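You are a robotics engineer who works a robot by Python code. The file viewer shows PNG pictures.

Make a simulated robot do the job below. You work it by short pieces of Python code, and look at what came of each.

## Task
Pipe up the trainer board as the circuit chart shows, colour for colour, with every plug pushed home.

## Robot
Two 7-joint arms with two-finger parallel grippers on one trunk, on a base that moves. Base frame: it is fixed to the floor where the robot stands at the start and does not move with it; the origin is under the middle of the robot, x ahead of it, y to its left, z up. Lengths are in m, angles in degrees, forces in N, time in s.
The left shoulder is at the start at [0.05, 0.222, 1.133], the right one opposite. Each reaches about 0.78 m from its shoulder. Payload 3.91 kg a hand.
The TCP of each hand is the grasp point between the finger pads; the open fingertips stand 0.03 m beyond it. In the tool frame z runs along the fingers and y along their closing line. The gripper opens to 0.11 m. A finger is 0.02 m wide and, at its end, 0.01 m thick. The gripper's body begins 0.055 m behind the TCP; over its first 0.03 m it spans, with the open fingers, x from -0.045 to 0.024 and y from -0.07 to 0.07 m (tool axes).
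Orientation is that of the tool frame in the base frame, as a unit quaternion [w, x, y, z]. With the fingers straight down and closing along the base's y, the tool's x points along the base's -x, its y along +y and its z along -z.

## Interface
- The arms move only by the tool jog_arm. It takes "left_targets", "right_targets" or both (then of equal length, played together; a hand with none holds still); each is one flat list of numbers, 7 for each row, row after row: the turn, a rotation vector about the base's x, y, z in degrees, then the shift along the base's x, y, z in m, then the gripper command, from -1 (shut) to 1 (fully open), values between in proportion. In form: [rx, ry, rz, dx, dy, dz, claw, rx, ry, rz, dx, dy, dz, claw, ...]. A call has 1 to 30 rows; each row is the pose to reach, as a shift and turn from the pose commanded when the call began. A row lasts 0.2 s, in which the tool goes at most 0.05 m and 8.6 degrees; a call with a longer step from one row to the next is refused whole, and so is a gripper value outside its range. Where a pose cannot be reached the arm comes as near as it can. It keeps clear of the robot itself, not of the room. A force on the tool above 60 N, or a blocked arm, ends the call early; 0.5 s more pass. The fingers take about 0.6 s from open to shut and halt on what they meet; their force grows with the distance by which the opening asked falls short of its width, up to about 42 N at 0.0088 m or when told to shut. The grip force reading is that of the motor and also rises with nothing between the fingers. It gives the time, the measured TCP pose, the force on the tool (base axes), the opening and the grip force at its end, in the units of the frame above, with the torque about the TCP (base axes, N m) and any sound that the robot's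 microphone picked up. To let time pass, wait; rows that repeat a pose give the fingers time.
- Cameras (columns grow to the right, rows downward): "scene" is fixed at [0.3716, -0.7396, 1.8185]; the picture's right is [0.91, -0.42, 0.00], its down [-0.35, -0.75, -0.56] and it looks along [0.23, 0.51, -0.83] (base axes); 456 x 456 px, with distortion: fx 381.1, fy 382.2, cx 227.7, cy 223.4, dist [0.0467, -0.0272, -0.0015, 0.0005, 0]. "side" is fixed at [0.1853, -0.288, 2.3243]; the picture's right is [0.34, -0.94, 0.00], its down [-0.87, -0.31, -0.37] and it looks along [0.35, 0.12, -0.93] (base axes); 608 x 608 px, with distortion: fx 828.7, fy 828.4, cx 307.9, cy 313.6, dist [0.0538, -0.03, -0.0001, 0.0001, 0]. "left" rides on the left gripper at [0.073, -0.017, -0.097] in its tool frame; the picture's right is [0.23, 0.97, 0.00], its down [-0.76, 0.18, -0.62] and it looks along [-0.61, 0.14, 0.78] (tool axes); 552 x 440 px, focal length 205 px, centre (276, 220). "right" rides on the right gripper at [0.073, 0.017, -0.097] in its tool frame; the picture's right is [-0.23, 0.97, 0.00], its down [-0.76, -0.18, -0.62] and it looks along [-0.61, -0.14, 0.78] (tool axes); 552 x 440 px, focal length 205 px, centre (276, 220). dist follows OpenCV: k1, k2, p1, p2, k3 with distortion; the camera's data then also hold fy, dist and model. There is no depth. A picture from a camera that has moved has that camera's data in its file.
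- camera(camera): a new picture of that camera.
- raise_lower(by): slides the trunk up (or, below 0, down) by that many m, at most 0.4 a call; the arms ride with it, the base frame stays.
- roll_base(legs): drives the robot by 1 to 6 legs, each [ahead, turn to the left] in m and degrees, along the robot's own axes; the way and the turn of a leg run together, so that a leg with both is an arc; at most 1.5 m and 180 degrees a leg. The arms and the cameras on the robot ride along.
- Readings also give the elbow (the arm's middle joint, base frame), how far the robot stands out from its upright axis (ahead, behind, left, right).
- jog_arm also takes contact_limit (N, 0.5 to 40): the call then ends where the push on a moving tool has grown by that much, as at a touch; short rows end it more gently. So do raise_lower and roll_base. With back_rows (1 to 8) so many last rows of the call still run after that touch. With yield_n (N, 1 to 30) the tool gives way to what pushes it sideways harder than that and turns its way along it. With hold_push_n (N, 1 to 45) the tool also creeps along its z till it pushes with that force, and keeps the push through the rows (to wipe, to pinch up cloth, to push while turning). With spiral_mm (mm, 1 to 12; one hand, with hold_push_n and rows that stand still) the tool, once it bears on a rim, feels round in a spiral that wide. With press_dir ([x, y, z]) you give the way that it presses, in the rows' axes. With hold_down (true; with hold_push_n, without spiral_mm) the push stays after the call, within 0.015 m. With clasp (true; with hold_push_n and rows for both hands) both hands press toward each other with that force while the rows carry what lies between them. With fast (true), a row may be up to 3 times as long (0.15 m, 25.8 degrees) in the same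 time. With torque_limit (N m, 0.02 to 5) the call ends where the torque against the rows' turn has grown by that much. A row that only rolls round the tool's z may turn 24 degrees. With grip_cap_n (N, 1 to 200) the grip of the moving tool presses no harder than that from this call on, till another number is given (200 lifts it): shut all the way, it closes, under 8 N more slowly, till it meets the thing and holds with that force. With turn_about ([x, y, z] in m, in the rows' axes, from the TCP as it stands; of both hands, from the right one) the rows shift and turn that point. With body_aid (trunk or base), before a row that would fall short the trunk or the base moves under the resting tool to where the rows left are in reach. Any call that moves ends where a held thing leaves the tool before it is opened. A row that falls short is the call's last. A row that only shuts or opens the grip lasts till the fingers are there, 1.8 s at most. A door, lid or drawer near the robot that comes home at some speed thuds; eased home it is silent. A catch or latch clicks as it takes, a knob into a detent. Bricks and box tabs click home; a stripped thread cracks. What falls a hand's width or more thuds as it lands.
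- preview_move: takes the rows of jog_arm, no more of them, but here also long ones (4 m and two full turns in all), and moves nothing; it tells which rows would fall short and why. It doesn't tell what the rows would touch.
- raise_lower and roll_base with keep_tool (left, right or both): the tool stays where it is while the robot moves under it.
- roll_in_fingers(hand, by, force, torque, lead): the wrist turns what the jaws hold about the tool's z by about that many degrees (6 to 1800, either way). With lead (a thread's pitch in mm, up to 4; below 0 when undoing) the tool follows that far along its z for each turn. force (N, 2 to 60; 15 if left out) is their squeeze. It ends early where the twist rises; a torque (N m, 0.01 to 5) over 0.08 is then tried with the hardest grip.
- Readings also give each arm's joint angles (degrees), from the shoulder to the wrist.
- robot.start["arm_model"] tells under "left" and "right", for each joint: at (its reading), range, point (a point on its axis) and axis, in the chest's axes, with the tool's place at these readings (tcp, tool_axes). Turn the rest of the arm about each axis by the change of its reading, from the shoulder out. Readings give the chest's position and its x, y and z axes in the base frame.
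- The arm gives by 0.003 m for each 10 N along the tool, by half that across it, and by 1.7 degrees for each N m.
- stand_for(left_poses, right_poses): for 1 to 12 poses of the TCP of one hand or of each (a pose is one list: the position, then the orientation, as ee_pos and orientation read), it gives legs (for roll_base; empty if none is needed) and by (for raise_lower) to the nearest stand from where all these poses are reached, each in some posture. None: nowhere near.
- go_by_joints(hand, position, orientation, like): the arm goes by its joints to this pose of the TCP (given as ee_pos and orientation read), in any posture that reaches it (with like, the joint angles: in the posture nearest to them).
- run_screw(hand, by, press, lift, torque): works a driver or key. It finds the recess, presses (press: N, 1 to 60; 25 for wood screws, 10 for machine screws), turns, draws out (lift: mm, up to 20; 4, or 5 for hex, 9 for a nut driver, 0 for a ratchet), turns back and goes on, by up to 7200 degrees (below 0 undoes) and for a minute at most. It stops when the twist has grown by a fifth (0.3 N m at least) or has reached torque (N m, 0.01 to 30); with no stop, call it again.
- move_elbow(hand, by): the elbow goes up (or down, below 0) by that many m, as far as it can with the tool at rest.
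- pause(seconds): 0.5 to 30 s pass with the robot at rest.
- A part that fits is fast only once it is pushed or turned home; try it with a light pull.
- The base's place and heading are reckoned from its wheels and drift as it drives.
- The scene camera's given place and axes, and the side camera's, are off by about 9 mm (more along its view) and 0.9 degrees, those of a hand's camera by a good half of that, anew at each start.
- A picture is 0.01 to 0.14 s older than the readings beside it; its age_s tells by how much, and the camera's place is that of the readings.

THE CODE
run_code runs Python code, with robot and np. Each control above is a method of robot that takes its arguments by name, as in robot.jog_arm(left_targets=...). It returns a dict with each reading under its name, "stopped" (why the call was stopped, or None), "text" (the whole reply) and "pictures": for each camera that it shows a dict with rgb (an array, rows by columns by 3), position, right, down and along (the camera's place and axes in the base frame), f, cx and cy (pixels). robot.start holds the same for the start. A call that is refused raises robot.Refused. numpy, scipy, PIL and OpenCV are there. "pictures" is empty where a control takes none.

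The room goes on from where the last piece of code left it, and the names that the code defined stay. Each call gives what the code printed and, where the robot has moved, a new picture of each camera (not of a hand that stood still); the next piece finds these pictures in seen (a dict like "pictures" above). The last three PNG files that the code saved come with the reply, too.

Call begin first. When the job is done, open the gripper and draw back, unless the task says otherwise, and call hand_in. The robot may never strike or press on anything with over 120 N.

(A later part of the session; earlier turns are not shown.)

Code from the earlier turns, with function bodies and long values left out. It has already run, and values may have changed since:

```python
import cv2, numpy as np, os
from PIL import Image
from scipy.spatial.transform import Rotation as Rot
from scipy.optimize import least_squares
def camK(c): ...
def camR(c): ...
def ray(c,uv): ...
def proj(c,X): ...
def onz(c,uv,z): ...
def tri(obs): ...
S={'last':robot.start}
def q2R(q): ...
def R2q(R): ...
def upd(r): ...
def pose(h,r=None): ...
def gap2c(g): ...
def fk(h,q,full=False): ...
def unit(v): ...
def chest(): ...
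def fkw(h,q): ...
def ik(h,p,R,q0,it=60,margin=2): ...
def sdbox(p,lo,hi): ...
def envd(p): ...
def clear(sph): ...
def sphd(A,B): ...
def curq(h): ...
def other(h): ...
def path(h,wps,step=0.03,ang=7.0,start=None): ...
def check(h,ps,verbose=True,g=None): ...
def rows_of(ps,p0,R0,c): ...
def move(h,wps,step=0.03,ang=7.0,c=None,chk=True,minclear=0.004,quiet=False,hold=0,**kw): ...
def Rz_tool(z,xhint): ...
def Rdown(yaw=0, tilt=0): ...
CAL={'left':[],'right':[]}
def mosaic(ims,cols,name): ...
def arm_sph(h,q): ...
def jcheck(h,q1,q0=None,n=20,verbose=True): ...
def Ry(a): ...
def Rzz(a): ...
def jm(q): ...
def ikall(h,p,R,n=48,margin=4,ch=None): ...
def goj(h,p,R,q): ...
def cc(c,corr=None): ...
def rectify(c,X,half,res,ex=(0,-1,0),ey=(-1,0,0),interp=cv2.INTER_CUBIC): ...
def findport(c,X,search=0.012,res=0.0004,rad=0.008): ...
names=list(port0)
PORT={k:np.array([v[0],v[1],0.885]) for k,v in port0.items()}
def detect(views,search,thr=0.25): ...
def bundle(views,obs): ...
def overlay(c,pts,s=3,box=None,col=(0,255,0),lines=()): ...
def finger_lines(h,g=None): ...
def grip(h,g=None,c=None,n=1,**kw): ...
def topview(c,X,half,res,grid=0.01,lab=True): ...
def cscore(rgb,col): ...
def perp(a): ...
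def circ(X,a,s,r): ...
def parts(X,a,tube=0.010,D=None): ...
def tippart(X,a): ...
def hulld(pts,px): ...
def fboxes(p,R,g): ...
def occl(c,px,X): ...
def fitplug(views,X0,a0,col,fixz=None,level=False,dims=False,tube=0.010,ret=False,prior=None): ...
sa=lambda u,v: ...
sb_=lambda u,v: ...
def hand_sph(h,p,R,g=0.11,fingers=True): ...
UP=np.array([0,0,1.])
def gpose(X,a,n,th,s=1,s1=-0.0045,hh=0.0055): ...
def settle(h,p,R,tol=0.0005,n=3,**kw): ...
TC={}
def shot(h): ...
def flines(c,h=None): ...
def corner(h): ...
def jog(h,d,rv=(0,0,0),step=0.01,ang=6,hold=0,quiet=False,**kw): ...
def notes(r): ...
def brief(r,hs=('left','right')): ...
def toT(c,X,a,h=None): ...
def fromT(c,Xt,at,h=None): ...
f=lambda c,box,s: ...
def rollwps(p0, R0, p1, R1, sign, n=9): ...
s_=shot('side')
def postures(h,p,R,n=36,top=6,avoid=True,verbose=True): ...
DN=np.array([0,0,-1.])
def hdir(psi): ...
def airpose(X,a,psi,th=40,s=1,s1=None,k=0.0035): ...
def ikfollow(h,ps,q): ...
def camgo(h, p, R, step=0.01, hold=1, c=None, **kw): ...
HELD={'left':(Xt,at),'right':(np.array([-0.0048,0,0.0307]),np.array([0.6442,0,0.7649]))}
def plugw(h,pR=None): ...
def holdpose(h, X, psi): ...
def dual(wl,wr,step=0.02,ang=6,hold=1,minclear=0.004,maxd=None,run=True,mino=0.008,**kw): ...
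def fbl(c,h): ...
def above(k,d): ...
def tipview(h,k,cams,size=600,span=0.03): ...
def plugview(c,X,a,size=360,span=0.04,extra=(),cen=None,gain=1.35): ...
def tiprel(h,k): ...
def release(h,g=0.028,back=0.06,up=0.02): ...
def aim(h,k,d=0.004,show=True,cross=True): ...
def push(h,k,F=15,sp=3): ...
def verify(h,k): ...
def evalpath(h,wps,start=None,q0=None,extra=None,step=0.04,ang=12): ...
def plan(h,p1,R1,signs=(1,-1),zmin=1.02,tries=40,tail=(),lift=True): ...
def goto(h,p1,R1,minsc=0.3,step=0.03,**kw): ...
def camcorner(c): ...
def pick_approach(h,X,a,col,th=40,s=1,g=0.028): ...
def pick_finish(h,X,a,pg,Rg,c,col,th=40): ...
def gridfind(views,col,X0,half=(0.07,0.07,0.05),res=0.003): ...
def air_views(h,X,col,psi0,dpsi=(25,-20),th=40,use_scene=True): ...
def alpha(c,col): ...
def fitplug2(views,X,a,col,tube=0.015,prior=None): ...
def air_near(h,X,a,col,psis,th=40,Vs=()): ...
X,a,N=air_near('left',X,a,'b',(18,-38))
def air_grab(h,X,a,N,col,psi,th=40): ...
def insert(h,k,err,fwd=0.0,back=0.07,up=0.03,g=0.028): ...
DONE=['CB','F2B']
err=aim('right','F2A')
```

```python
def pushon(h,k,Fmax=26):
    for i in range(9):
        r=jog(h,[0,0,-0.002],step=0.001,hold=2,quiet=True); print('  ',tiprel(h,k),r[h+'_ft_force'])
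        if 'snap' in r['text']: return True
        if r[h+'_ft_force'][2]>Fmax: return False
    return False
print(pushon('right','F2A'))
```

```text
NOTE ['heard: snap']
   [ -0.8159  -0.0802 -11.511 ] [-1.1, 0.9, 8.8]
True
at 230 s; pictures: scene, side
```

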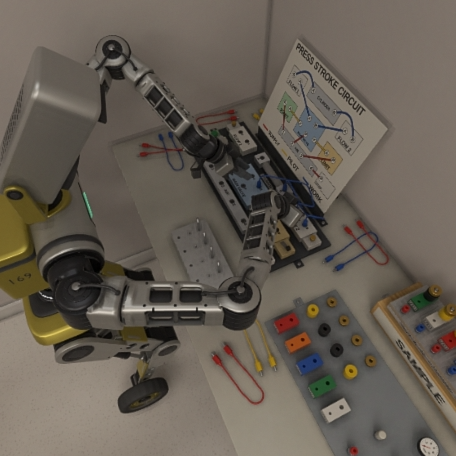

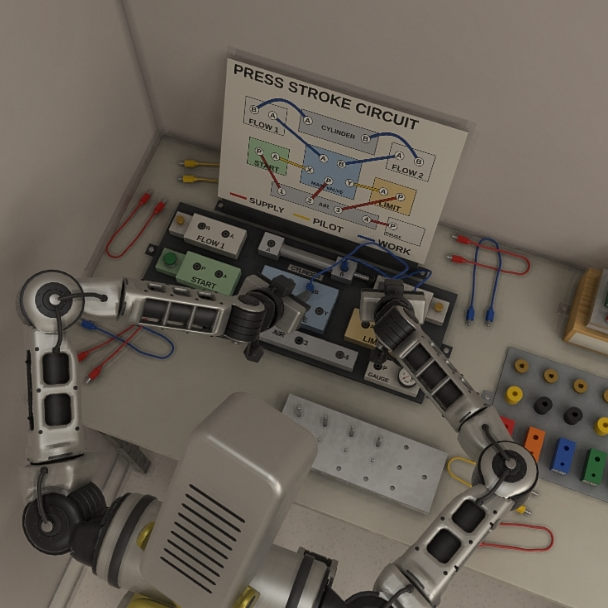

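```python
def verify(h,k):
    z0=tiprel(h,k)[2]; F=S['last'][h+'_ft_force'][2]
    for i in range(3):
        r=jog(h,[0,0,-min(max(17-F,2),15)/1700],step=0.002,hold=2,quiet=True); F=r[h+'_ft_force'][2]
        if F>14.5: break
    z1=tiprel(h,k)[2]; F1=F
    for i in range(3):
        r=jog(h,[0,0,min((F+3.0)/1800,0.011)],step=0.003,hold=2,quiet=True); F=r[h+'_ft_force'][2]
        if F<-2.2 or tiprel(h,k)[2]-z1>1.2: break
    z2=tiprel(h,k)[2]; F2=F
    r=jog(h,[0,0,-(2.0-F2)/1800],step=0.002,hold=1,quiet=True)
    print('verify %s: depth %.1f, pushed %.1f at %.1f N, pulled %.1f at %.1f N'%(k,z0,z1,F1,z2,F2)); return z2<-11.0 and F2<-1.5 and abs(z2-z1)<1.2
def insert(h,k,err,fwd=0.0,back=0.07,up=0.03,g=0.028):
    d=unit(pose(h)[1][:,2]*[1,1,0])
    jog(h,err+d*fwd+[0,0,-0.002],step=0.003,hold=1,quiet=True); print('start',tiprel(h,k))
    r=push(h,k); snap='snap' in r['text']
    if not snap and tiprel(h,k)[2]<-5: snap=pushon(h,k)
    if not snap or tiprel(h,k)[2]>-10.5: mosaic(tipview(h,k,[shot(h),shot(other(h))],600),2,'a.png'); raise RuntimeError('no snap')
    if not verify(h,k): mosaic(tipview(h,k,[shot(h),shot(other(h))],600),2,'a.png'); raise RuntimeError('verify failed')
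    release(h,g,back,up); DONE.append(k)
def up2(c,name,rows=290,s=2.5):
    im=c['rgb'][:rows]; im=im[::-1,::-1] if c['down'][2]>0.3 else im
    Image.fromarray(np.clip(cv2.resize(im,None,fx=s,fy=s,interpolation=cv2.INTER_CUBIC)*1.2,0,255).astype(np.uint8)).save(name)
if verify('right','F2A'):
    release('right',0.028,0.03,0.0); DONE.append('F2A'); c=shot('right')
    mosaic([plugview(c,PORT[k]+[0,0,0.00975],None,450,0.025) for k in('MB','CB','F2A','F2B')],4,'b.png')
    p,R=pose('right'); move('right',[(p-0.05*R[:,2]+[0,0,0.05],R)]); up2(shot('right'),'a.png')
```

```text
verify F2A: depth -11.5, pushed -11.0 at 16.8 N, pulled -12.6 at -2.2 N
at 235 s; pictures: scene, side
```

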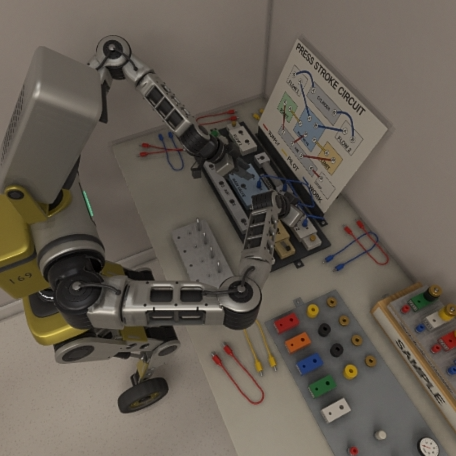

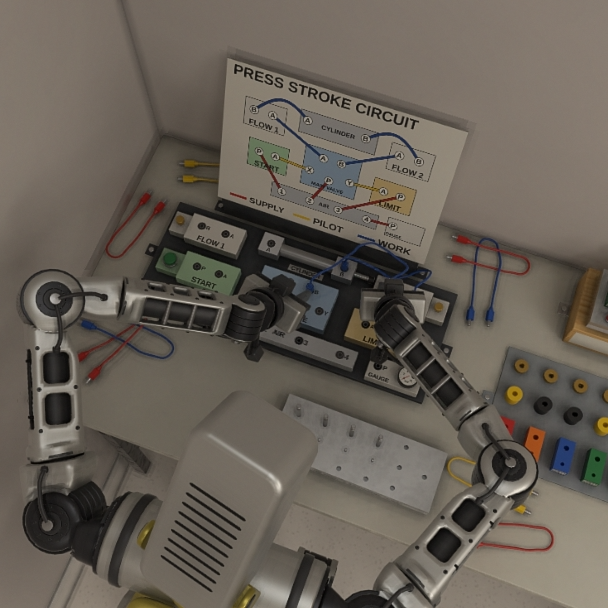

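```python
def verify(h,k):
    z0=tiprel(h,k)[2]; F=S['last'][h+'_ft_force'][2]
    for i in range(3):
        r=jog(h,[0,0,-min(max(17-F,2),15)/1700],step=0.002,hold=2,quiet=True); F=r[h+'_ft_force'][2]
        if F>14.5: break
    z1=tiprel(h,k)[2]; F1=F
    for i in range(3):
        r=jog(h,[0,0,min((F+3.3)/1800,0.011)],step=0.003,hold=2,quiet=True); F=r[h+'_ft_force'][2]
        if F<-2.2 or tiprel(h,k)[2]-z1>1.8: break
    z2=tiprel(h,k)[2]; F2=F
    r=jog(h,[0,0,-(3.0-F2)/1800],step=0.002,hold=1,quiet=True)
    print('verify %s: depth %.1f, pushed %.1f at %.1f N, pulled %.1f at %.1f N'%(k,z0,z1,F1,z2,F2)); return (z1+z2)/2<-10.8 and F2<-1.5 and z2-z1<1.8
release('right',0.028,0.03,0.0); DONE.append('F2A'); c=shot('right')
mosaic([plugview(c,PORT[k]+[0,0,0.00975],None,450,0.025) for k in('MB','CB','F2A','F2B')],4,'b.png')
p,R=pose('right'); move('right',[(p-0.05*R[:,2]+[0,0,0.05],R)]); up2(shot('right'),'a.png')
```

```text
check right ikerr 0.0000 hand 0.045 ctlR arm 0.141 pegs other 0.055 q [  96.   38.  -91.   98. -115.   63. -129.]
right [ 0.7576 -0.2468  1.0294] F [0.1, -0.8, -0.4] gap 0.0283 gf 0.0 q [  96   37  -90   98 -115   64 -130] elb [ 0.48 -0.52  1.16]
at 238 s; pictures: scene, right, side, b.png, a.png
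```

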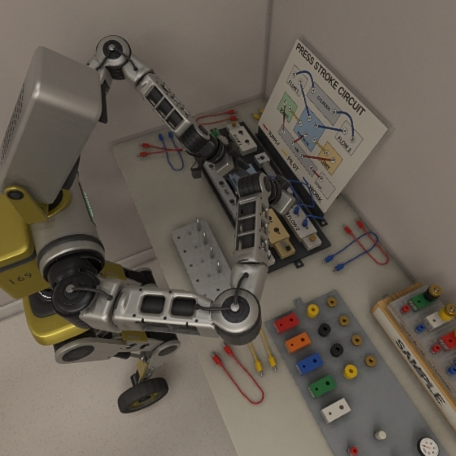

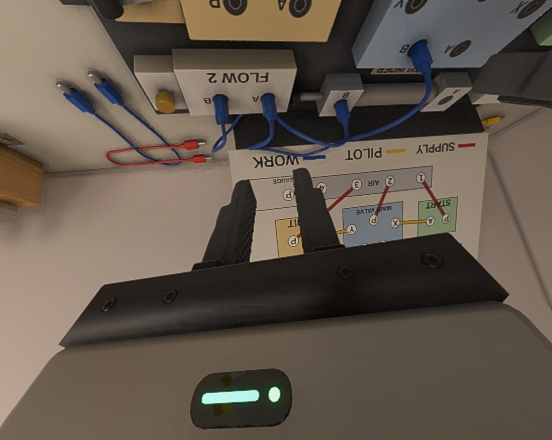

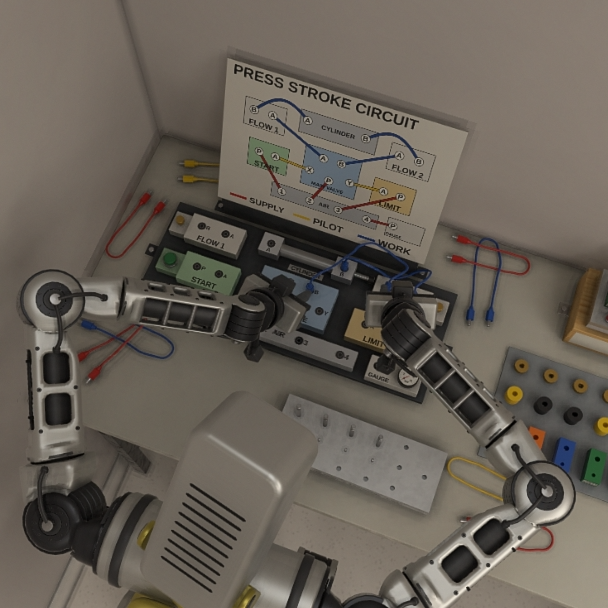

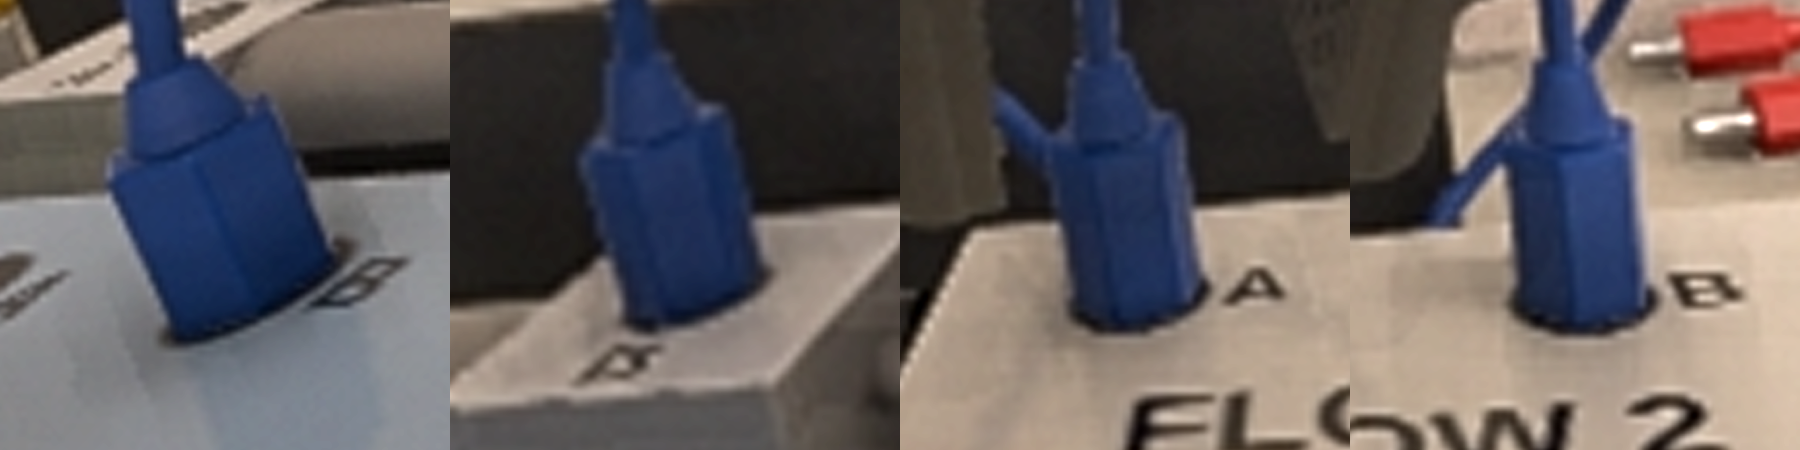

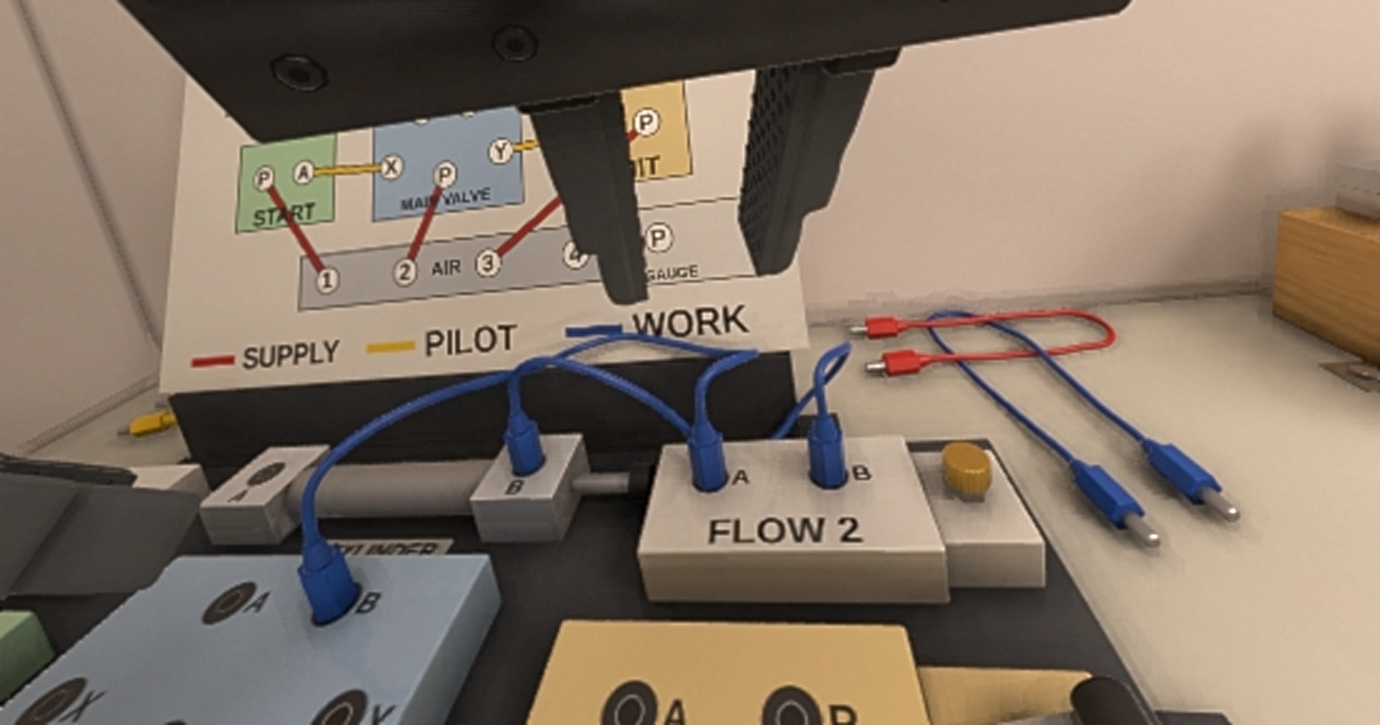

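```python
goto('left',[0.76,0.05,1.12],Rdown(15,25))
goto('right',[0.42,-0.42,0.97],Rdown(60,25))
c=shot('right'); s_=shot('scene')
def gridlines(y=None):
    c0,C=chest(); L=[]
    for x in(0.1,0.15,0.2): L.append(np.array([[c0[0]+x,c0[1]+y,z] for z in np.linspace(0.6,1.2,8)]))
    for z in(0.7,0.8,0.85,0.9,1.0): L.append(np.array([[c0[0]+x,c0[1]+y,z] for x in np.linspace(0,0.2,8)]))
    return L
Image.fromarray(overlay(c,[],2,lines=gridlines(-0.08))).save('a.png')
Image.fromarray(overlay(s_,[],4,(0,150,220,420),lines=gridlines(-0.08))).save('b.png')
```

```text
plan left 0.90 {'q': array([ 127,   28, -119,   79,  -79,   75, -120]), 'hand': 0.086, 'arm': 0.036, 'other': 0.054, 'body': 0.179, 'jm': 26, 'sg': -1}
left [0.7606 0.0502 1.1198] F [0.1, 0.3, 0.2] gap 0.0285 gf 0.1 q [ 126   29 -117   79  -80   76 -120] elb [0.46 0.21 1.29]
plan right -1.00 {'sg': -1}
Traceback (most recent call last):
  File "code57", line 3, in <module>
    goto('right',[0.42,-0.42,0.97],Rdown(60,25))
    ~~~~^^^^^^^^^^^^^^^^^^^^^^^^^^^^^^^^^^^^^^^^
  File "code47", line 4, in goto
    if sc<minsc: raise RuntimeError('no good plan')
                 ^^^^^^^^^^^^^^^^^^^^^^^^^^^^^^^^^^
RuntimeError: no good plan
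at 243 s; pictures: scene, left, side
```

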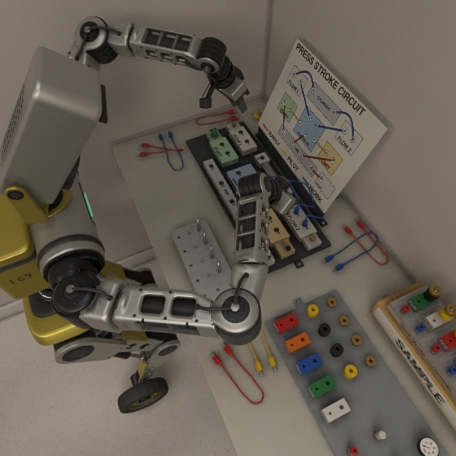

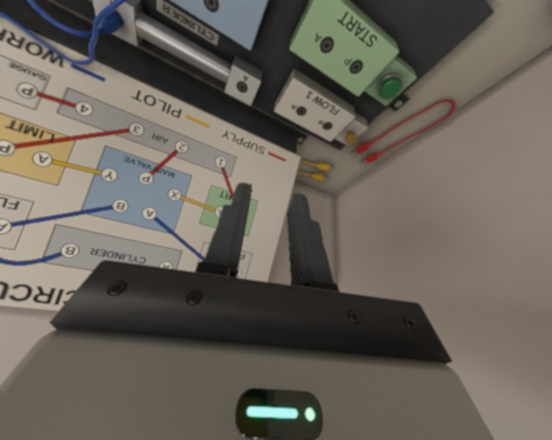

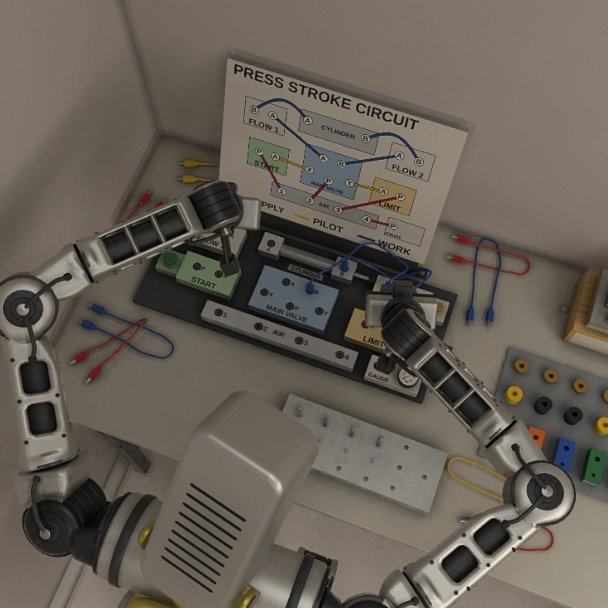

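```python
c0,C=chest()
def ring(x,z,w=0.1): return np.array([[c0[0]+x,c0[1]+y,z] for y in np.linspace(-w,w,6)])
def vline(x,y): return np.array([[c0[0]+x,c0[1]+y,z] for z in np.linspace(0.6,1.1,11)])
s_=shot('scene')
Image.fromarray(overlay(s_,np.vstack([vline(x,0) for x in(0.1,0.15,0.2)]),5,(0,170,200,380),lines=[vline(x,0) for x in(0.1,0.15,0.2)])).save('a.png')
c=cc(CAL['left'][-1]); c2=cc(CAL['right'][5]); c3=cc(CAL['left'][4])
mosaic([overlay(cx,np.vstack([vline(x,0) for x in(0.1,0.15,0.2)]),4,box,lines=[vline(x,0) for x in(0.1,0.15,0.2)]) for cx,box in((c,(290,200,440,340)),(c2,(0,230,150,370)),(c3,(402,260,552,400)))],3,'b.png')
```

```text
at 243 s; pictures: a.png, b.png
```

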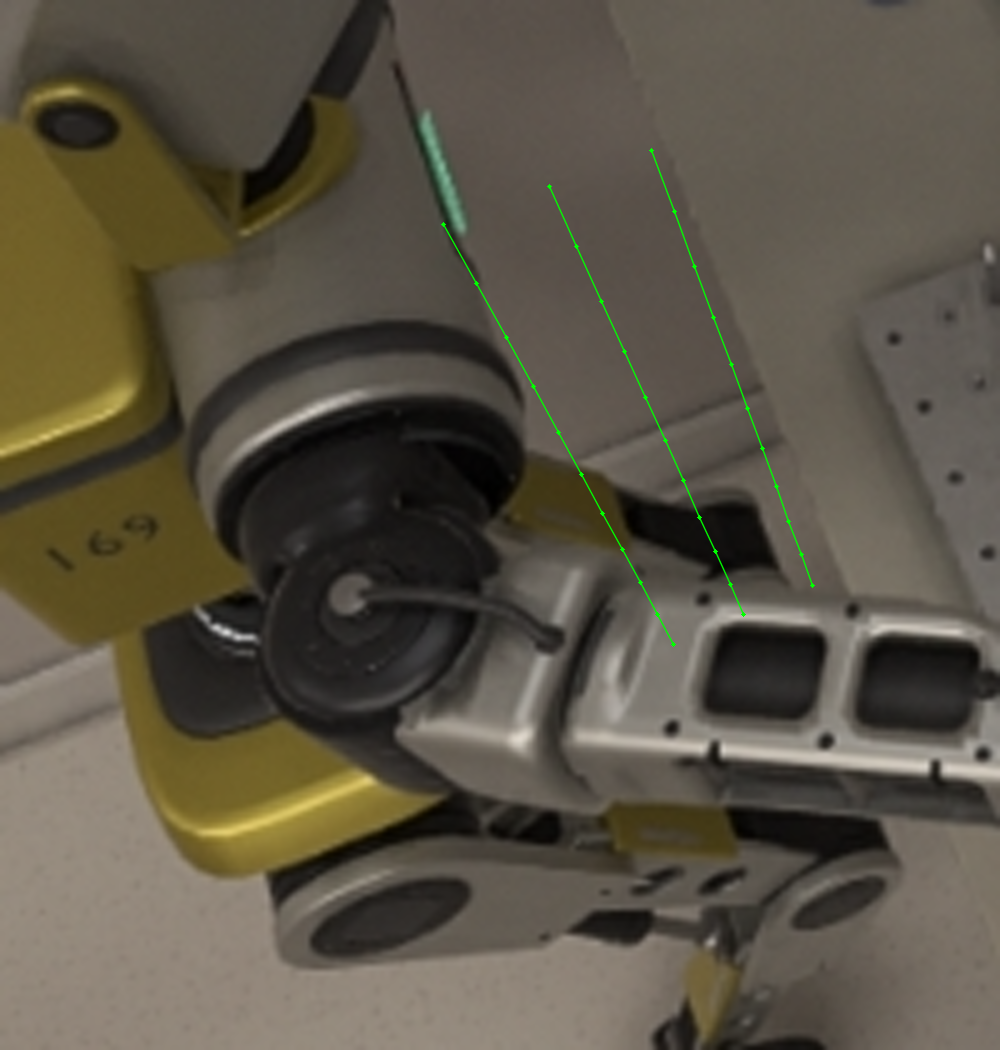

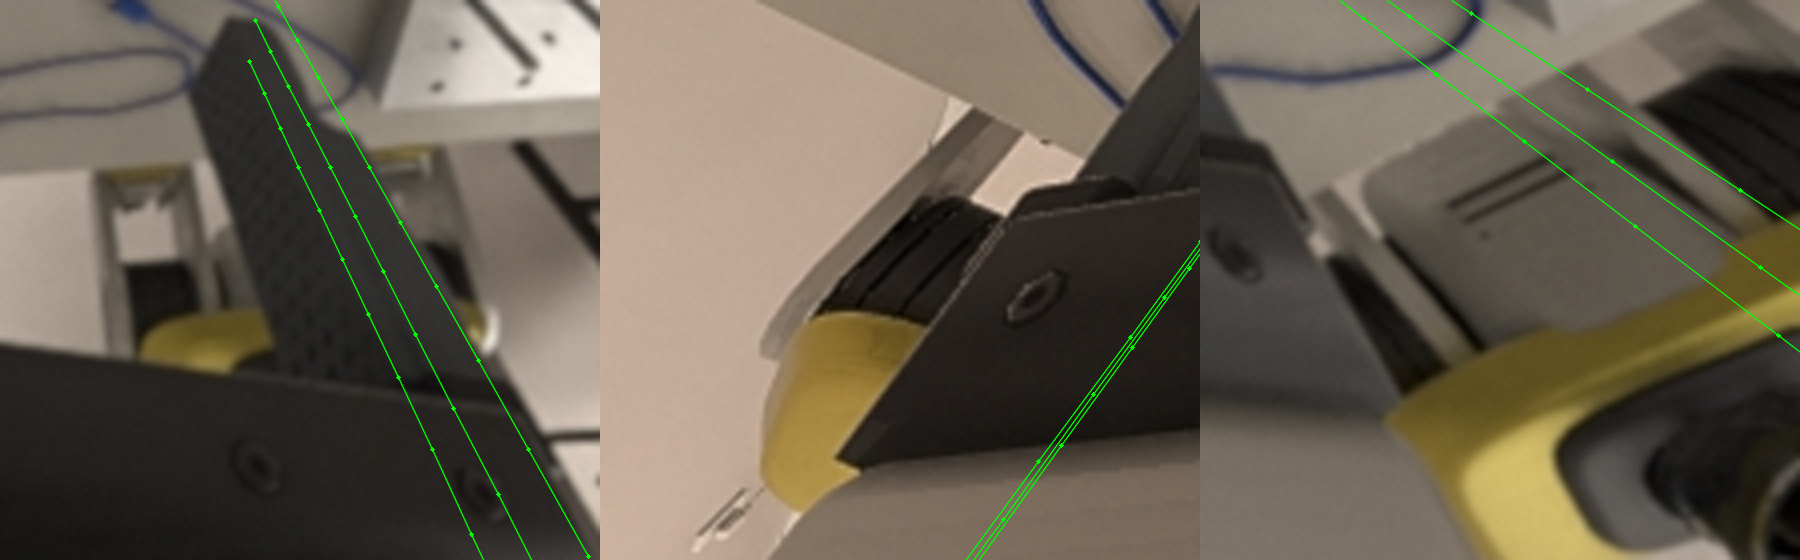

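```python
print(tri([(c,(326,286)),(c3,(449.5,364))]))
for z in(0.75,0.8,0.85,0.9): print(z,onz(c3,(449.5,364),z),onz(c,(326,286),z),onz(s_,(40,170+860/5),z))
print(robot.stand_for(left_poses=[[0.93,0.235,0.88]+R2q(Rdown(100,0))]))
print(robot.stand_for(right_poses=[[0.95,-0.34,0.88]+R2q(Rdown(90,0))]))
print(robot.stand_for(right_poses=[[0.985,-0.36,0.88]+R2q(Rdown(90,0))]))
```

```text
(array([ 0.0958, -0.0101,  0.7953]), [0.004642271491691632, 0.004642271491691743])
0.75 [-0.0185 -0.0195  0.75  ] [ 0.0285 -0.0165  0.75  ] [ 0.0187 -0.2224  0.75  ]
0.8 [ 0.1017 -0.0139  0.8   ] [ 0.1071 -0.0043  0.8   ] [ 0.0349 -0.2464  0.8   ]
0.85 [ 0.2218 -0.0083  0.85  ] [0.1856 0.0079 0.85  ] [ 0.051  -0.2705  0.85  ]
0.9 [ 0.342  -0.0027  0.9   ] [0.2642 0.02   0.9   ] [ 0.0672 -0.2946  0.9   ]
{'stopped': None, 'text': 'legs: [[0.0, 63.4], [0.1677, 0.0], [0.0, -93.4]]\nby: -0.2', 'legs': [[0.0, 63.4], [0.1677, 0.0], [0.0, -93.4]], 'by': -0.2, 'pictures': {}}
{'stopped': None, 'text': 'legs: [[0.0, -71.6], [0.2372, 0.0], [0.0, 161.6]]\nby: -0.2', 'legs': [[0.0, -71.6], [0.2372, 0.0], [0.0, 161.6]], 'by': -0.2, 'pictures': {}}
{'stopped': None, 'text': 'legs: [[0.0, -71.6], [0.2372, 0.0], [0.0, 161.6]]\nby: -0.2', 'legs': [[0.0, -71.6], [0.2372, 0.0], [0.0, 161.6]], 'by': -0.2, 'pictures': {}}
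at 243 s; pictures: scene, side
```

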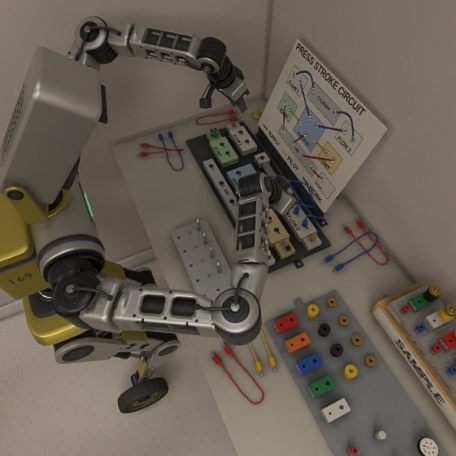

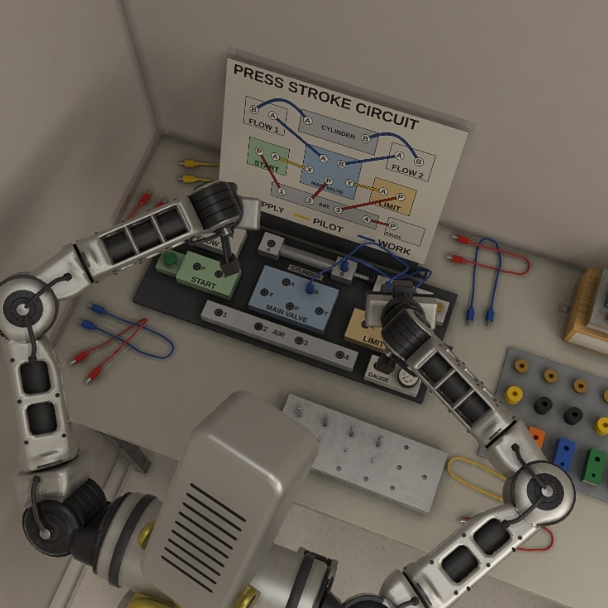

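```python
def score_pose(h,p,R,ch,n=24,normal=True):
    old=S['last']; S['last']=dict(old,**{'chest position':ch[0],'chest axes':ch[1].T}); best=(-1,None)
    try:
        for q in ikall(h,p,R,n):
            if normal and not(q[0]>40 and q[2]<0 and q[5]>0 and q[1]<85): continue
            a=arm_sph(h,q); sc=min(clear(a)[0]/0.05,jm(q)/15,(q[3]-15)/20,1.0)
            if sc>best[0]: best=(sc,q)
    finally: S['last']=old
    return best
tasks={'F1B':('left',(0,15)),'F1A':('left',(0,15)),'SA':('left',(0,15)),'SP':('left',(0,15)),'CA':('right',(15,30)),'MA':('right',(10,25)),'MX':('right',(10,25)),'A1':('right',(20,35)),
       'MY':('left',(-15,-30)),'LA':('right',(10,)),'MP':('right',(0,20)),'A2':('left',(-20,0)),'A3':('left',(-25,)),'LP':('right',(10,)),'A4':('left',(-40,)),'GP':('right',(35,))}
res=[]
for bx,by,hd,cz in [(bx,by,hd,cz) for bx in(0.18,0.22,0.26) for by in(-0.14,-0.19,-0.24) for hd in(0,12) for cz in(1.135,)]:
    ch=(np.array([bx,by,cz]),Rzz(hd)); sc={}
    for k,(h,ps) in tasks.items(): sc[k]=max(score_pose(h,*airpose(PORT[k]+[0,0,0.01],DN,psi),ch)[0] for psi in ps)
    print(bx,by,hd,cz,' '.join('%s %.1f'%(k,v) for k,v in sc.items() if v<0.85))
```

```text
0.18 -0.14 0 1.135 F1B 0.5 F1A 0.6 SA -0.0 SP -0.5 CA -1.0 A2 0.8
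0.18 -0.14 12 1.135 SA 0.6 SP 0.3
0.18 -0.19 0 1.135 SA 0.4 SP 0.1 CA -1.0 MX 0.8 A1 0.3 A2 0.7
0.18 -0.19 12 1.135 SA 0.8 SP 0.7
0.18 -0.24 0 1.135 SP 0.6 CA -1.0 MA -1.0 MX -1.0 A1 -1.0 MP 0.8 A2 0.7
0.18 -0.24 12 1.135 CA -1.0 A1 0.7
0.22 -0.14 0 1.135 F1B 0.1 F1A 0.3 SA -0.3 SP -0.8 CA 0.8 A2 0.8
0.22 -0.14 12 1.135 F1B 0.4 F1A 0.8 SA 0.3 SP -0.0 A2 0.8 GP 0.6
0.22 -0.19 0 1.135 F1B 0.6 F1A 0.7 SA 0.2 SP -0.6 CA -1.0 A1 0.4 A2 0.5
0.22 -0.19 12 1.135 F1B 0.7 SA 0.6 SP 0.5 GP 0.7
0.22 -0.24 0 1.135 SA 0.3 SP 0.1 CA -1.0 MA 0.5 MX -1.0 A1 -1.0 A2 0.4 A3 0.8
0.22 -0.24 12 1.135 SP 0.7 CA 0.5 A1 0.7
0.26 -0.14 0 1.135 F1B -0.7 F1A -0.2 SA -0.6 SP -1.0 A2 0.6 GP 0.7
0.26 -0.14 12 1.135 F1B 0.3 F1A 0.6 SA 0.1 SP -0.3 A2 0.8 LP 0.8 GP -1.0
0.26 -0.19 0 1.135 F1B -0.2 F1A 0.3 SA -0.6 SP -0.9 CA 0.4 A1 0.4 A2 0.3 A3 0.6 GP 0.8
0.26 -0.19 12 1.135 F1B 0.6 F1A 0.8 SA 0.4 SP -0.1 GP -1.0
0.26 -0.24 0 1.135 F1B 0.4 F1A 0.8 SA 0.1 SP -0.3 CA -1.0 MA 0.7 MX 0.3 A1 -1.0 A2 -0.1 A3 0.4 A4 0.8
0.26 -0.24 12 1.135 SA 0.8 SP 0.5 A1 0.7 A2 0.8 GP 0.4
at 243 s; pictures: none, as the robot has not moved
```

```python
for bx,by,hd,cz in [(bx,by,hd,cz) for bx in(0.16,0.2) for by in(-0.18,-0.22) for hd in(15,25) for cz in(1.135,1.08)]:
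    ch=(np.array([bx,by,cz]),Rzz(hd)); sc={}
    for k,(h,ps) in tasks.items(): sc[k]=max(score_pose(h,*airpose(PORT[k]+[0,0,0.01],DN,psi),ch)[0] for psi in ps)
    sc['stageR']=score_pose('right',*gpose(np.array([0.52,0.08,0.855]),unit([0.3,1,0]),UP,40),ch)[0]
    sc['apexR']=max(score_pose('right',np.array([0.60,0.135,0.88]),Rdown(y,0),ch)[0] for y in(0,180))
    sc['apexL']=max(score_pose('left',np.array([0.60,0.135,0.88]),Rdown(y,0),ch)[0] for y in(0,180))
    print(bx,by,hd,cz,' '.join('%s %.1f'%(k,v) for k,v in sc.items() if v<0.85))
```

```text
0.16 -0.18 15 1.135 SP 0.8 stageR 0.8 apexR -1.0 apexL 0.5
0.16 -0.18 15 1.08 apexR -1.0 apexL 0.5
0.16 -0.18 25 1.135 F1B -1.0 F1A -1.0 GP 0.8 stageR 0.6 apexR -1.0 apexL 0.8
0.16 -0.18 25 1.08 F1B -1.0 F1A -1.0 GP 0.7 apexR -1.0 apexL 0.8
0.16 -0.22 15 1.135 CA -1.0 apexR -1.0 apexL 0.7
0.16 -0.22 15 1.08 CA -1.0 apexR -1.0 apexL 0.6
0.16 -0.22 25 1.135 F1B -1.0 F1A -1.0 stageR 0.7 apexR -1.0
0.16 -0.22 25 1.08 F1B -1.0 F1A -1.0 A4 0.8 GP 0.8 apexR -1.0
0.2 -0.18 15 1.135 SP 0.7 GP 0.8 stageR 0.6 apexR -1.0 apexL 0.2
0.2 -0.18 15 1.08 SP 0.6 GP 0.6 apexR -1.0 apexL 0.3
0.2 -0.18 25 1.135 SP 0.8 GP -1.0 stageR 0.3 apexR 0.4 apexL 0.5
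0.2 -0.18 25 1.08 SP 0.8 GP -1.0 stageR 0.8 apexR 0.5 apexL 0.4
0.2 -0.22 15 1.135 SP 0.8 stageR 0.7 apexR -1.0 apexL 0.4
0.2 -0.22 15 1.08 SA 0.8 SP 0.7 GP 0.8 apexR -1.0 apexL 0.3
0.2 -0.22 25 1.135 GP 0.4 stageR 0.5 apexR -1.0 apexL 0.8
0.2 -0.22 25 1.08 GP -1.0 apexR -1.0 apexL 0.8
at 243 s; pictures: none, as the robot has not moved
```

```python
move('right',[([0.72,-0.27,1.08],Rdown(10,30))])
r=upd(robot.roll_base(legs=[[-0.12,0],[0,-25],[0.114,0],[0,40]])); notes(r); brief(r); print(r['robot x, y, heading'],r['stands out'],r['chest position'])
```

```text
check right ikerr 0.0000 hand 0.114 ctlR arm 0.210 pegs other 0.166 q [ 104.   38.  -88.   98. -101.   80. -128.]
right [ 0.7199 -0.2696  1.0796] F [-0.1, 0.4, -0.4] gap 0.0283 gf 0.0 q [ 103   38  -88   99 -102   80 -128] elb [ 0.47 -0.53  1.2 ]
left [0.6748 0.1434 1.1192] F [0.9, -0.8, 0.7] gap 0.0285 gf 0.1 q [ 126   29 -117   79  -80   76 -119] elb [0.34 0.22 1.29]
right [ 0.7197 -0.1756  1.0792] F [0.6, 0.0, -1.1] gap 0.0283 gf 0.0 q [ 103   38  -87   98 -102   80 -128] elb [ 0.55 -0.49  1.2 ]
[0.17, -0.1849, 15.1] [0.601, 0.293, 0.423, 0.451] [0.1679, -0.187, 1.1355]
at 249 s; pictures: scene, right, left, side
```

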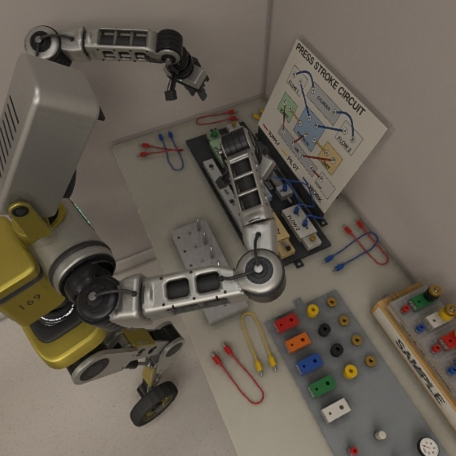

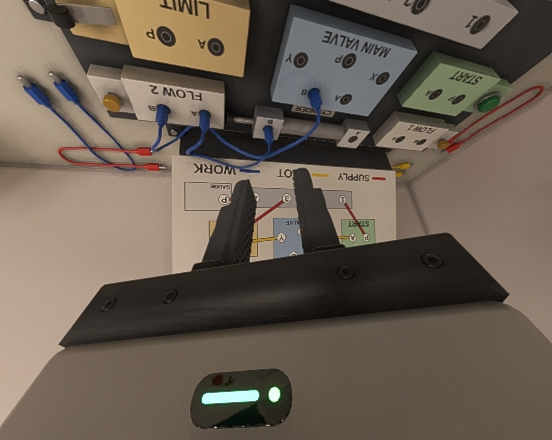

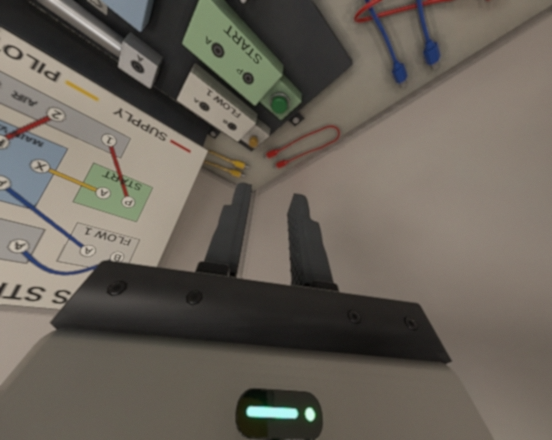

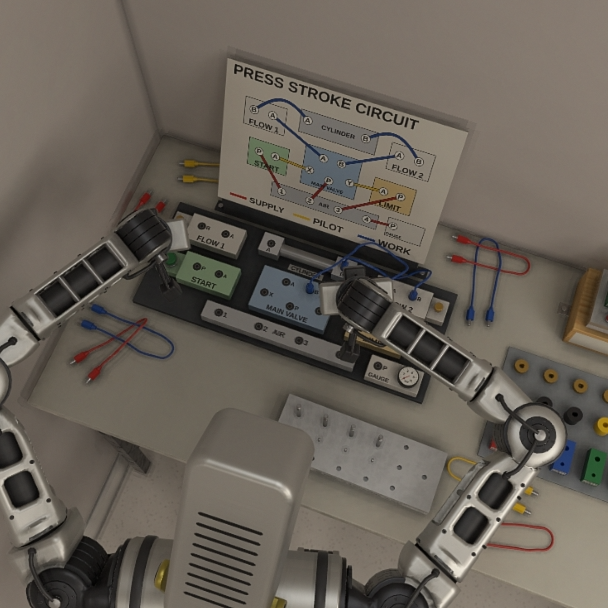

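```python
def drift(cams,search=0.012):
    A=[];B=[];W=[]
    for c in cams:
        for k in names:
            if k in DONE or (PORT[k]-c['position'])@c['along']<0.05: continue
            v=unit(PORT[k]-c['position'])
            if -v[2]<0.45: continue
            fp=findport(c,PORT[k],search)
            if fp and fp[2]>0.35: A.append(fp[0][:2]);B.append(PORT[k][:2])
    A=np.array(A);B=np.array(B); cen=A.mean(0)
    fn=lambda x:np.r_[((A-cen)@Rzz(x[2])[:2,:2].T+cen+x[:2]-B).ravel()*1000,x[2]*0.5]
    s=least_squares(fn,np.zeros(3),loss='cauchy',f_scale=0.8,x_scale=[0.001,0.001,0.1])
    print('drift n',len(A),'shift mm',s.x[:2]*1000,'turn %.2f'%s.x[2],'res',np.round(np.linalg.norm(s.fun[:-1].reshape(-1,2),axis=1),1))
    Rd=Rzz(s.x[2]); return Rd,np.r_[cen+s.x[:2],0]-Rd@np.r_[cen,0]
Rd,td=drift([shot('left'),shot('right')]); print(td)
```

```text
drift n 17 shift mm [-0.8266 -0.3646] turn 0.23 res [1.4 0.5 0.7 0.7 0.6 2.  0.9 0.4 1.4 0.2 0.3 0.2 0.4 0.5 0.5 0.7 0.3]
[-0.0007 -0.0035  0.    ]
at 249 s; pictures: none, as the robot has not moved
```

```python
ODO=[np.eye(3),np.zeros(3)]
def fixr(r):
    r=dict(r); Rd,td=ODO
    for h in('left','right'):
        if h+'_ee_pos' in r:
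            r[h+'_ee_pos']=Rd@np.array(r[h+'_ee_pos'])+td; r[h+'_orientation']=R2q(Rd@q2R(r[h+'_orientation'])); r[h+'_elbow']=Rd@np.array(r[h+'_elbow'])+td
    if 'chest position' in r:
        r['chest position']=Rd@np.array(r['chest position'])+td; r['chest axes']=np.array(r['chest axes'])@Rd.T
    return r
def upd(r):
    r=fixr(r); d=dict(S['last']); d.update(r); S['last']=d; return r
def shot(h):
    r=robot.camera(camera=h); c=dict(r['pictures'][h]); c['name']=h
    c['hands']={k:(*pose(k),S['last'][k+'_finger_gap']) for k in('left','right')}
    if h in TC:
        Rd,td=ODO; c['position']=Rd@np.array(c['position'])+td
        for k in('right','down','along'): c[k]=Rd@np.array(c[k])
        R=Rot.from_matrix(camR(c).T@TC[h][1].T).as_matrix(); p=np.array(c['position'])-R@TC[h][0]
        c['hands'][h]=(p,R,c['hands'][h][2]); c['tcp']=(p,R)
    return cc(c)
def rows_of(ps,p0,R0,c):
    rows=[]; Rd=ODO[0].T
    for p,R in ps: rows+=[float(x) for x in Rd@np.degrees(Rot.from_matrix(R@R0.T).as_rotvec())]+[float(x) for x in Rd@(p-p0)]+[float(c)]
    return rows
def goj(h,p,R,q):
    Rd,td=ODO
    r=upd(robot.go_by_joints(hand=h,position=[float(x) for x in Rd.T@(np.array(p)-td)],orientation=R2q(Rd.T@R),like=[float(x) for x in q])); notes(r); brief(r,[h]); return r
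def reloc(cams=None,search=0.012):
    Rd,td=drift(cams or [shot('left'),shot('right')],search); ODO[1]=Rd@ODO[1]+td; ODO[0]=Rd@ODO[0]; upd(robot.pause(seconds=0.5))
reloc()
def drive(legs):
    r=upd(robot.roll_base(legs=legs)); notes(r); print(r['robot x, y, heading'],r['stands out'],r['chest position']); return r
# left hand out of the way, far forward and high
goto('left',[0.72,0.08,1.25],Rdown(20,40))
drive([[0.07,0]])
goto('right',[0.60,0.10,0.99],Rdown(180,-10))
c=shot('right'); Image.fromarray(topview(c,[0.56,0.21,0.851],0.13,0.0003)).save('a.png')
```

```text
drift n 17 shift mm [-0.8279 -0.3669] turn 0.23 res [1.4 0.5 0.6 0.7 0.7 2.  0.9 0.4 1.4 0.3 0.4 0.2 0.4 0.5 0.5 0.7 0.3]
plan left 0.99 {'q': array([ 132,   17, -111,   64,  -81,   75, -130]), 'hand': 0.127, 'arm': 0.039, 'other': 0.146, 'body': 0.185, 'jm': 31, 'sg': 1}
left [0.7211 0.0798 1.2498] F [0.2, 0.1, 0.5] gap 0.0285 gf 0.1 q [ 131   17 -109   65  -83   76 -129] elb [0.35 0.16 1.32]
[0.2352, -0.1707, 15.1] [0.631, 0.293, 0.364, 0.45] [ 0.2361 -0.1732  1.1359]
plan right 0.60 {'q': array([ 99, -20, -92,  60, -90,  90,  95]), 'hand': 0.087, 'arm': 0.162, 'other': 0.048, 'body': 0.161, 'jm': 3, 'sg': 1}
right [0.5988 0.1001 0.9887] F [-0.3, 0.1, -0.1] gap 0.0283 gf 0.0 q [ 99 -19 -92  61 -90  90  96] elb [ 0.57 -0.19  1.18]
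at 262 s; pictures: scene, right, left, side, a.png
```

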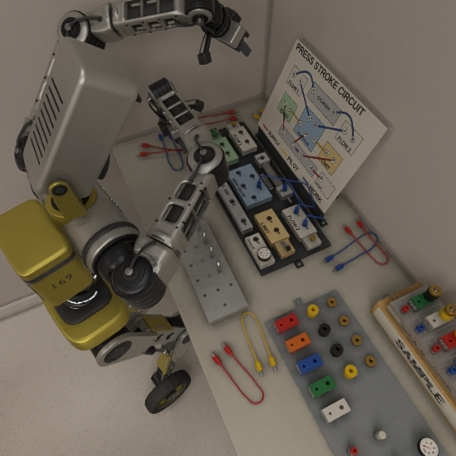

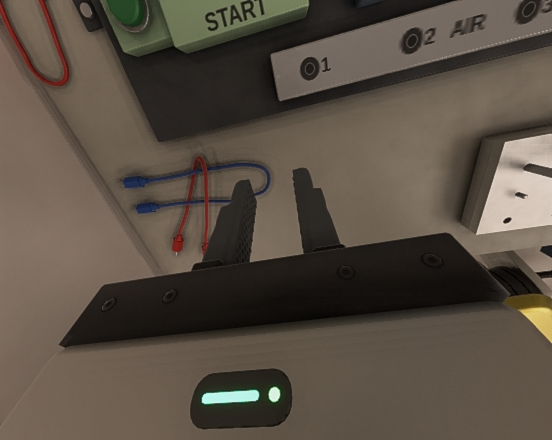

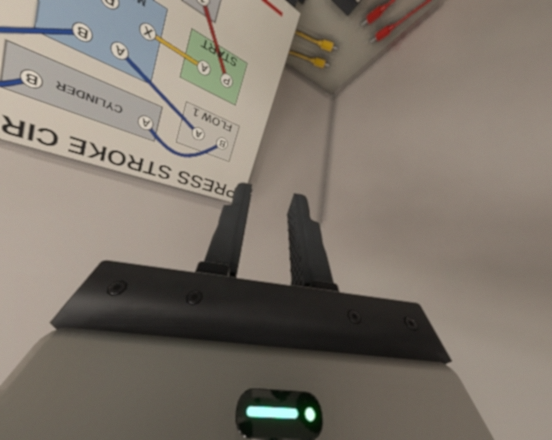

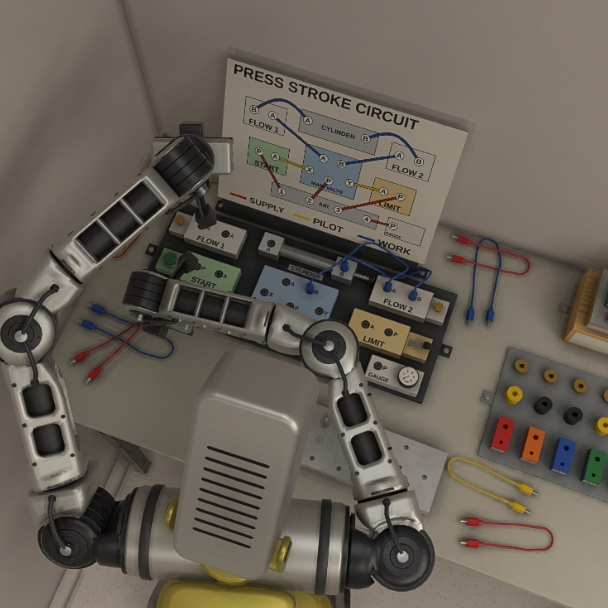

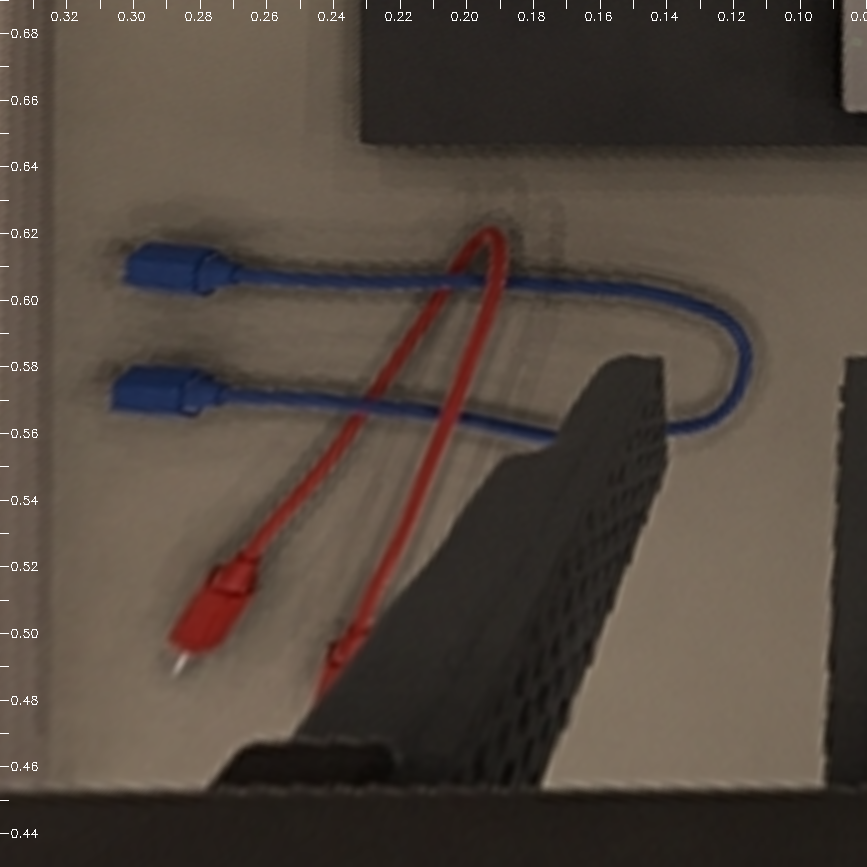

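```python
grip('right',0.016)
Rv=Rdown(180,0); tip=np.array([0.583,0.116,0.850])
for tl in(0,5,10): print(evalpath('right',[(tip+[0,0,0.03]-0.03*Rdown(180,tl)[:,2],Rdown(180,tl)),(tip+[0,0,0.002]-0.03*Rdown(180,tl)[:,2],Rdown(180,tl)),(tip+[-0.01,-0.17,0.006]-0.03*Rdown(180,tl)[:,2],Rdown(180,tl))]))
move('right',[(tip+[0,0,0.05],Rv)],hold=1)
c=shot('right'); im=topview(c,[0.582,0.116,0.8515],0.04,0.00015)
p,R=c['tcp']; print(p+0.03*R[:,2]); Image.fromarray(im).save('a.png')
```

```text
(-1.0042166564373285, None)
(-1.0046296753379322, None)
(-1.0053856080685921, None)
check right ikerr 0.0077 hand 0.022 table arm 0.087 pegs other 0.092 q [ 83. -21. -90.  55. -97.  88.  92.]
Traceback (most recent call last):
  File "code65", line 5, in <module>
    move('right',[(tip+[0,0,0.05],Rv)],hold=1)
    ~~~~^^^^^^^^^^^^^^^^^^^^^^^^^^^^^^^^^^^^^^
  File "code8", line 92, in move
    if we>0.003 or wh[0]<minclear or wa[0]<0.015 or wo<0.005: raise RuntimeError('check failed %s %s %s %s'%(we,wh,wa,wo))
                                                              ^^^^^^^^^^^^^^^^^^^^^^^^^^^^^^^^^^^^^^^^^^^^^^^^^^^^^^^^^^^^
RuntimeError: check failed 0.0076745849210764685 (0.022000000000000023, 'table') (0.08695231768537363, 'pegs') 0.09150779542954551
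at 263 s; pictures: scene, right, side
```

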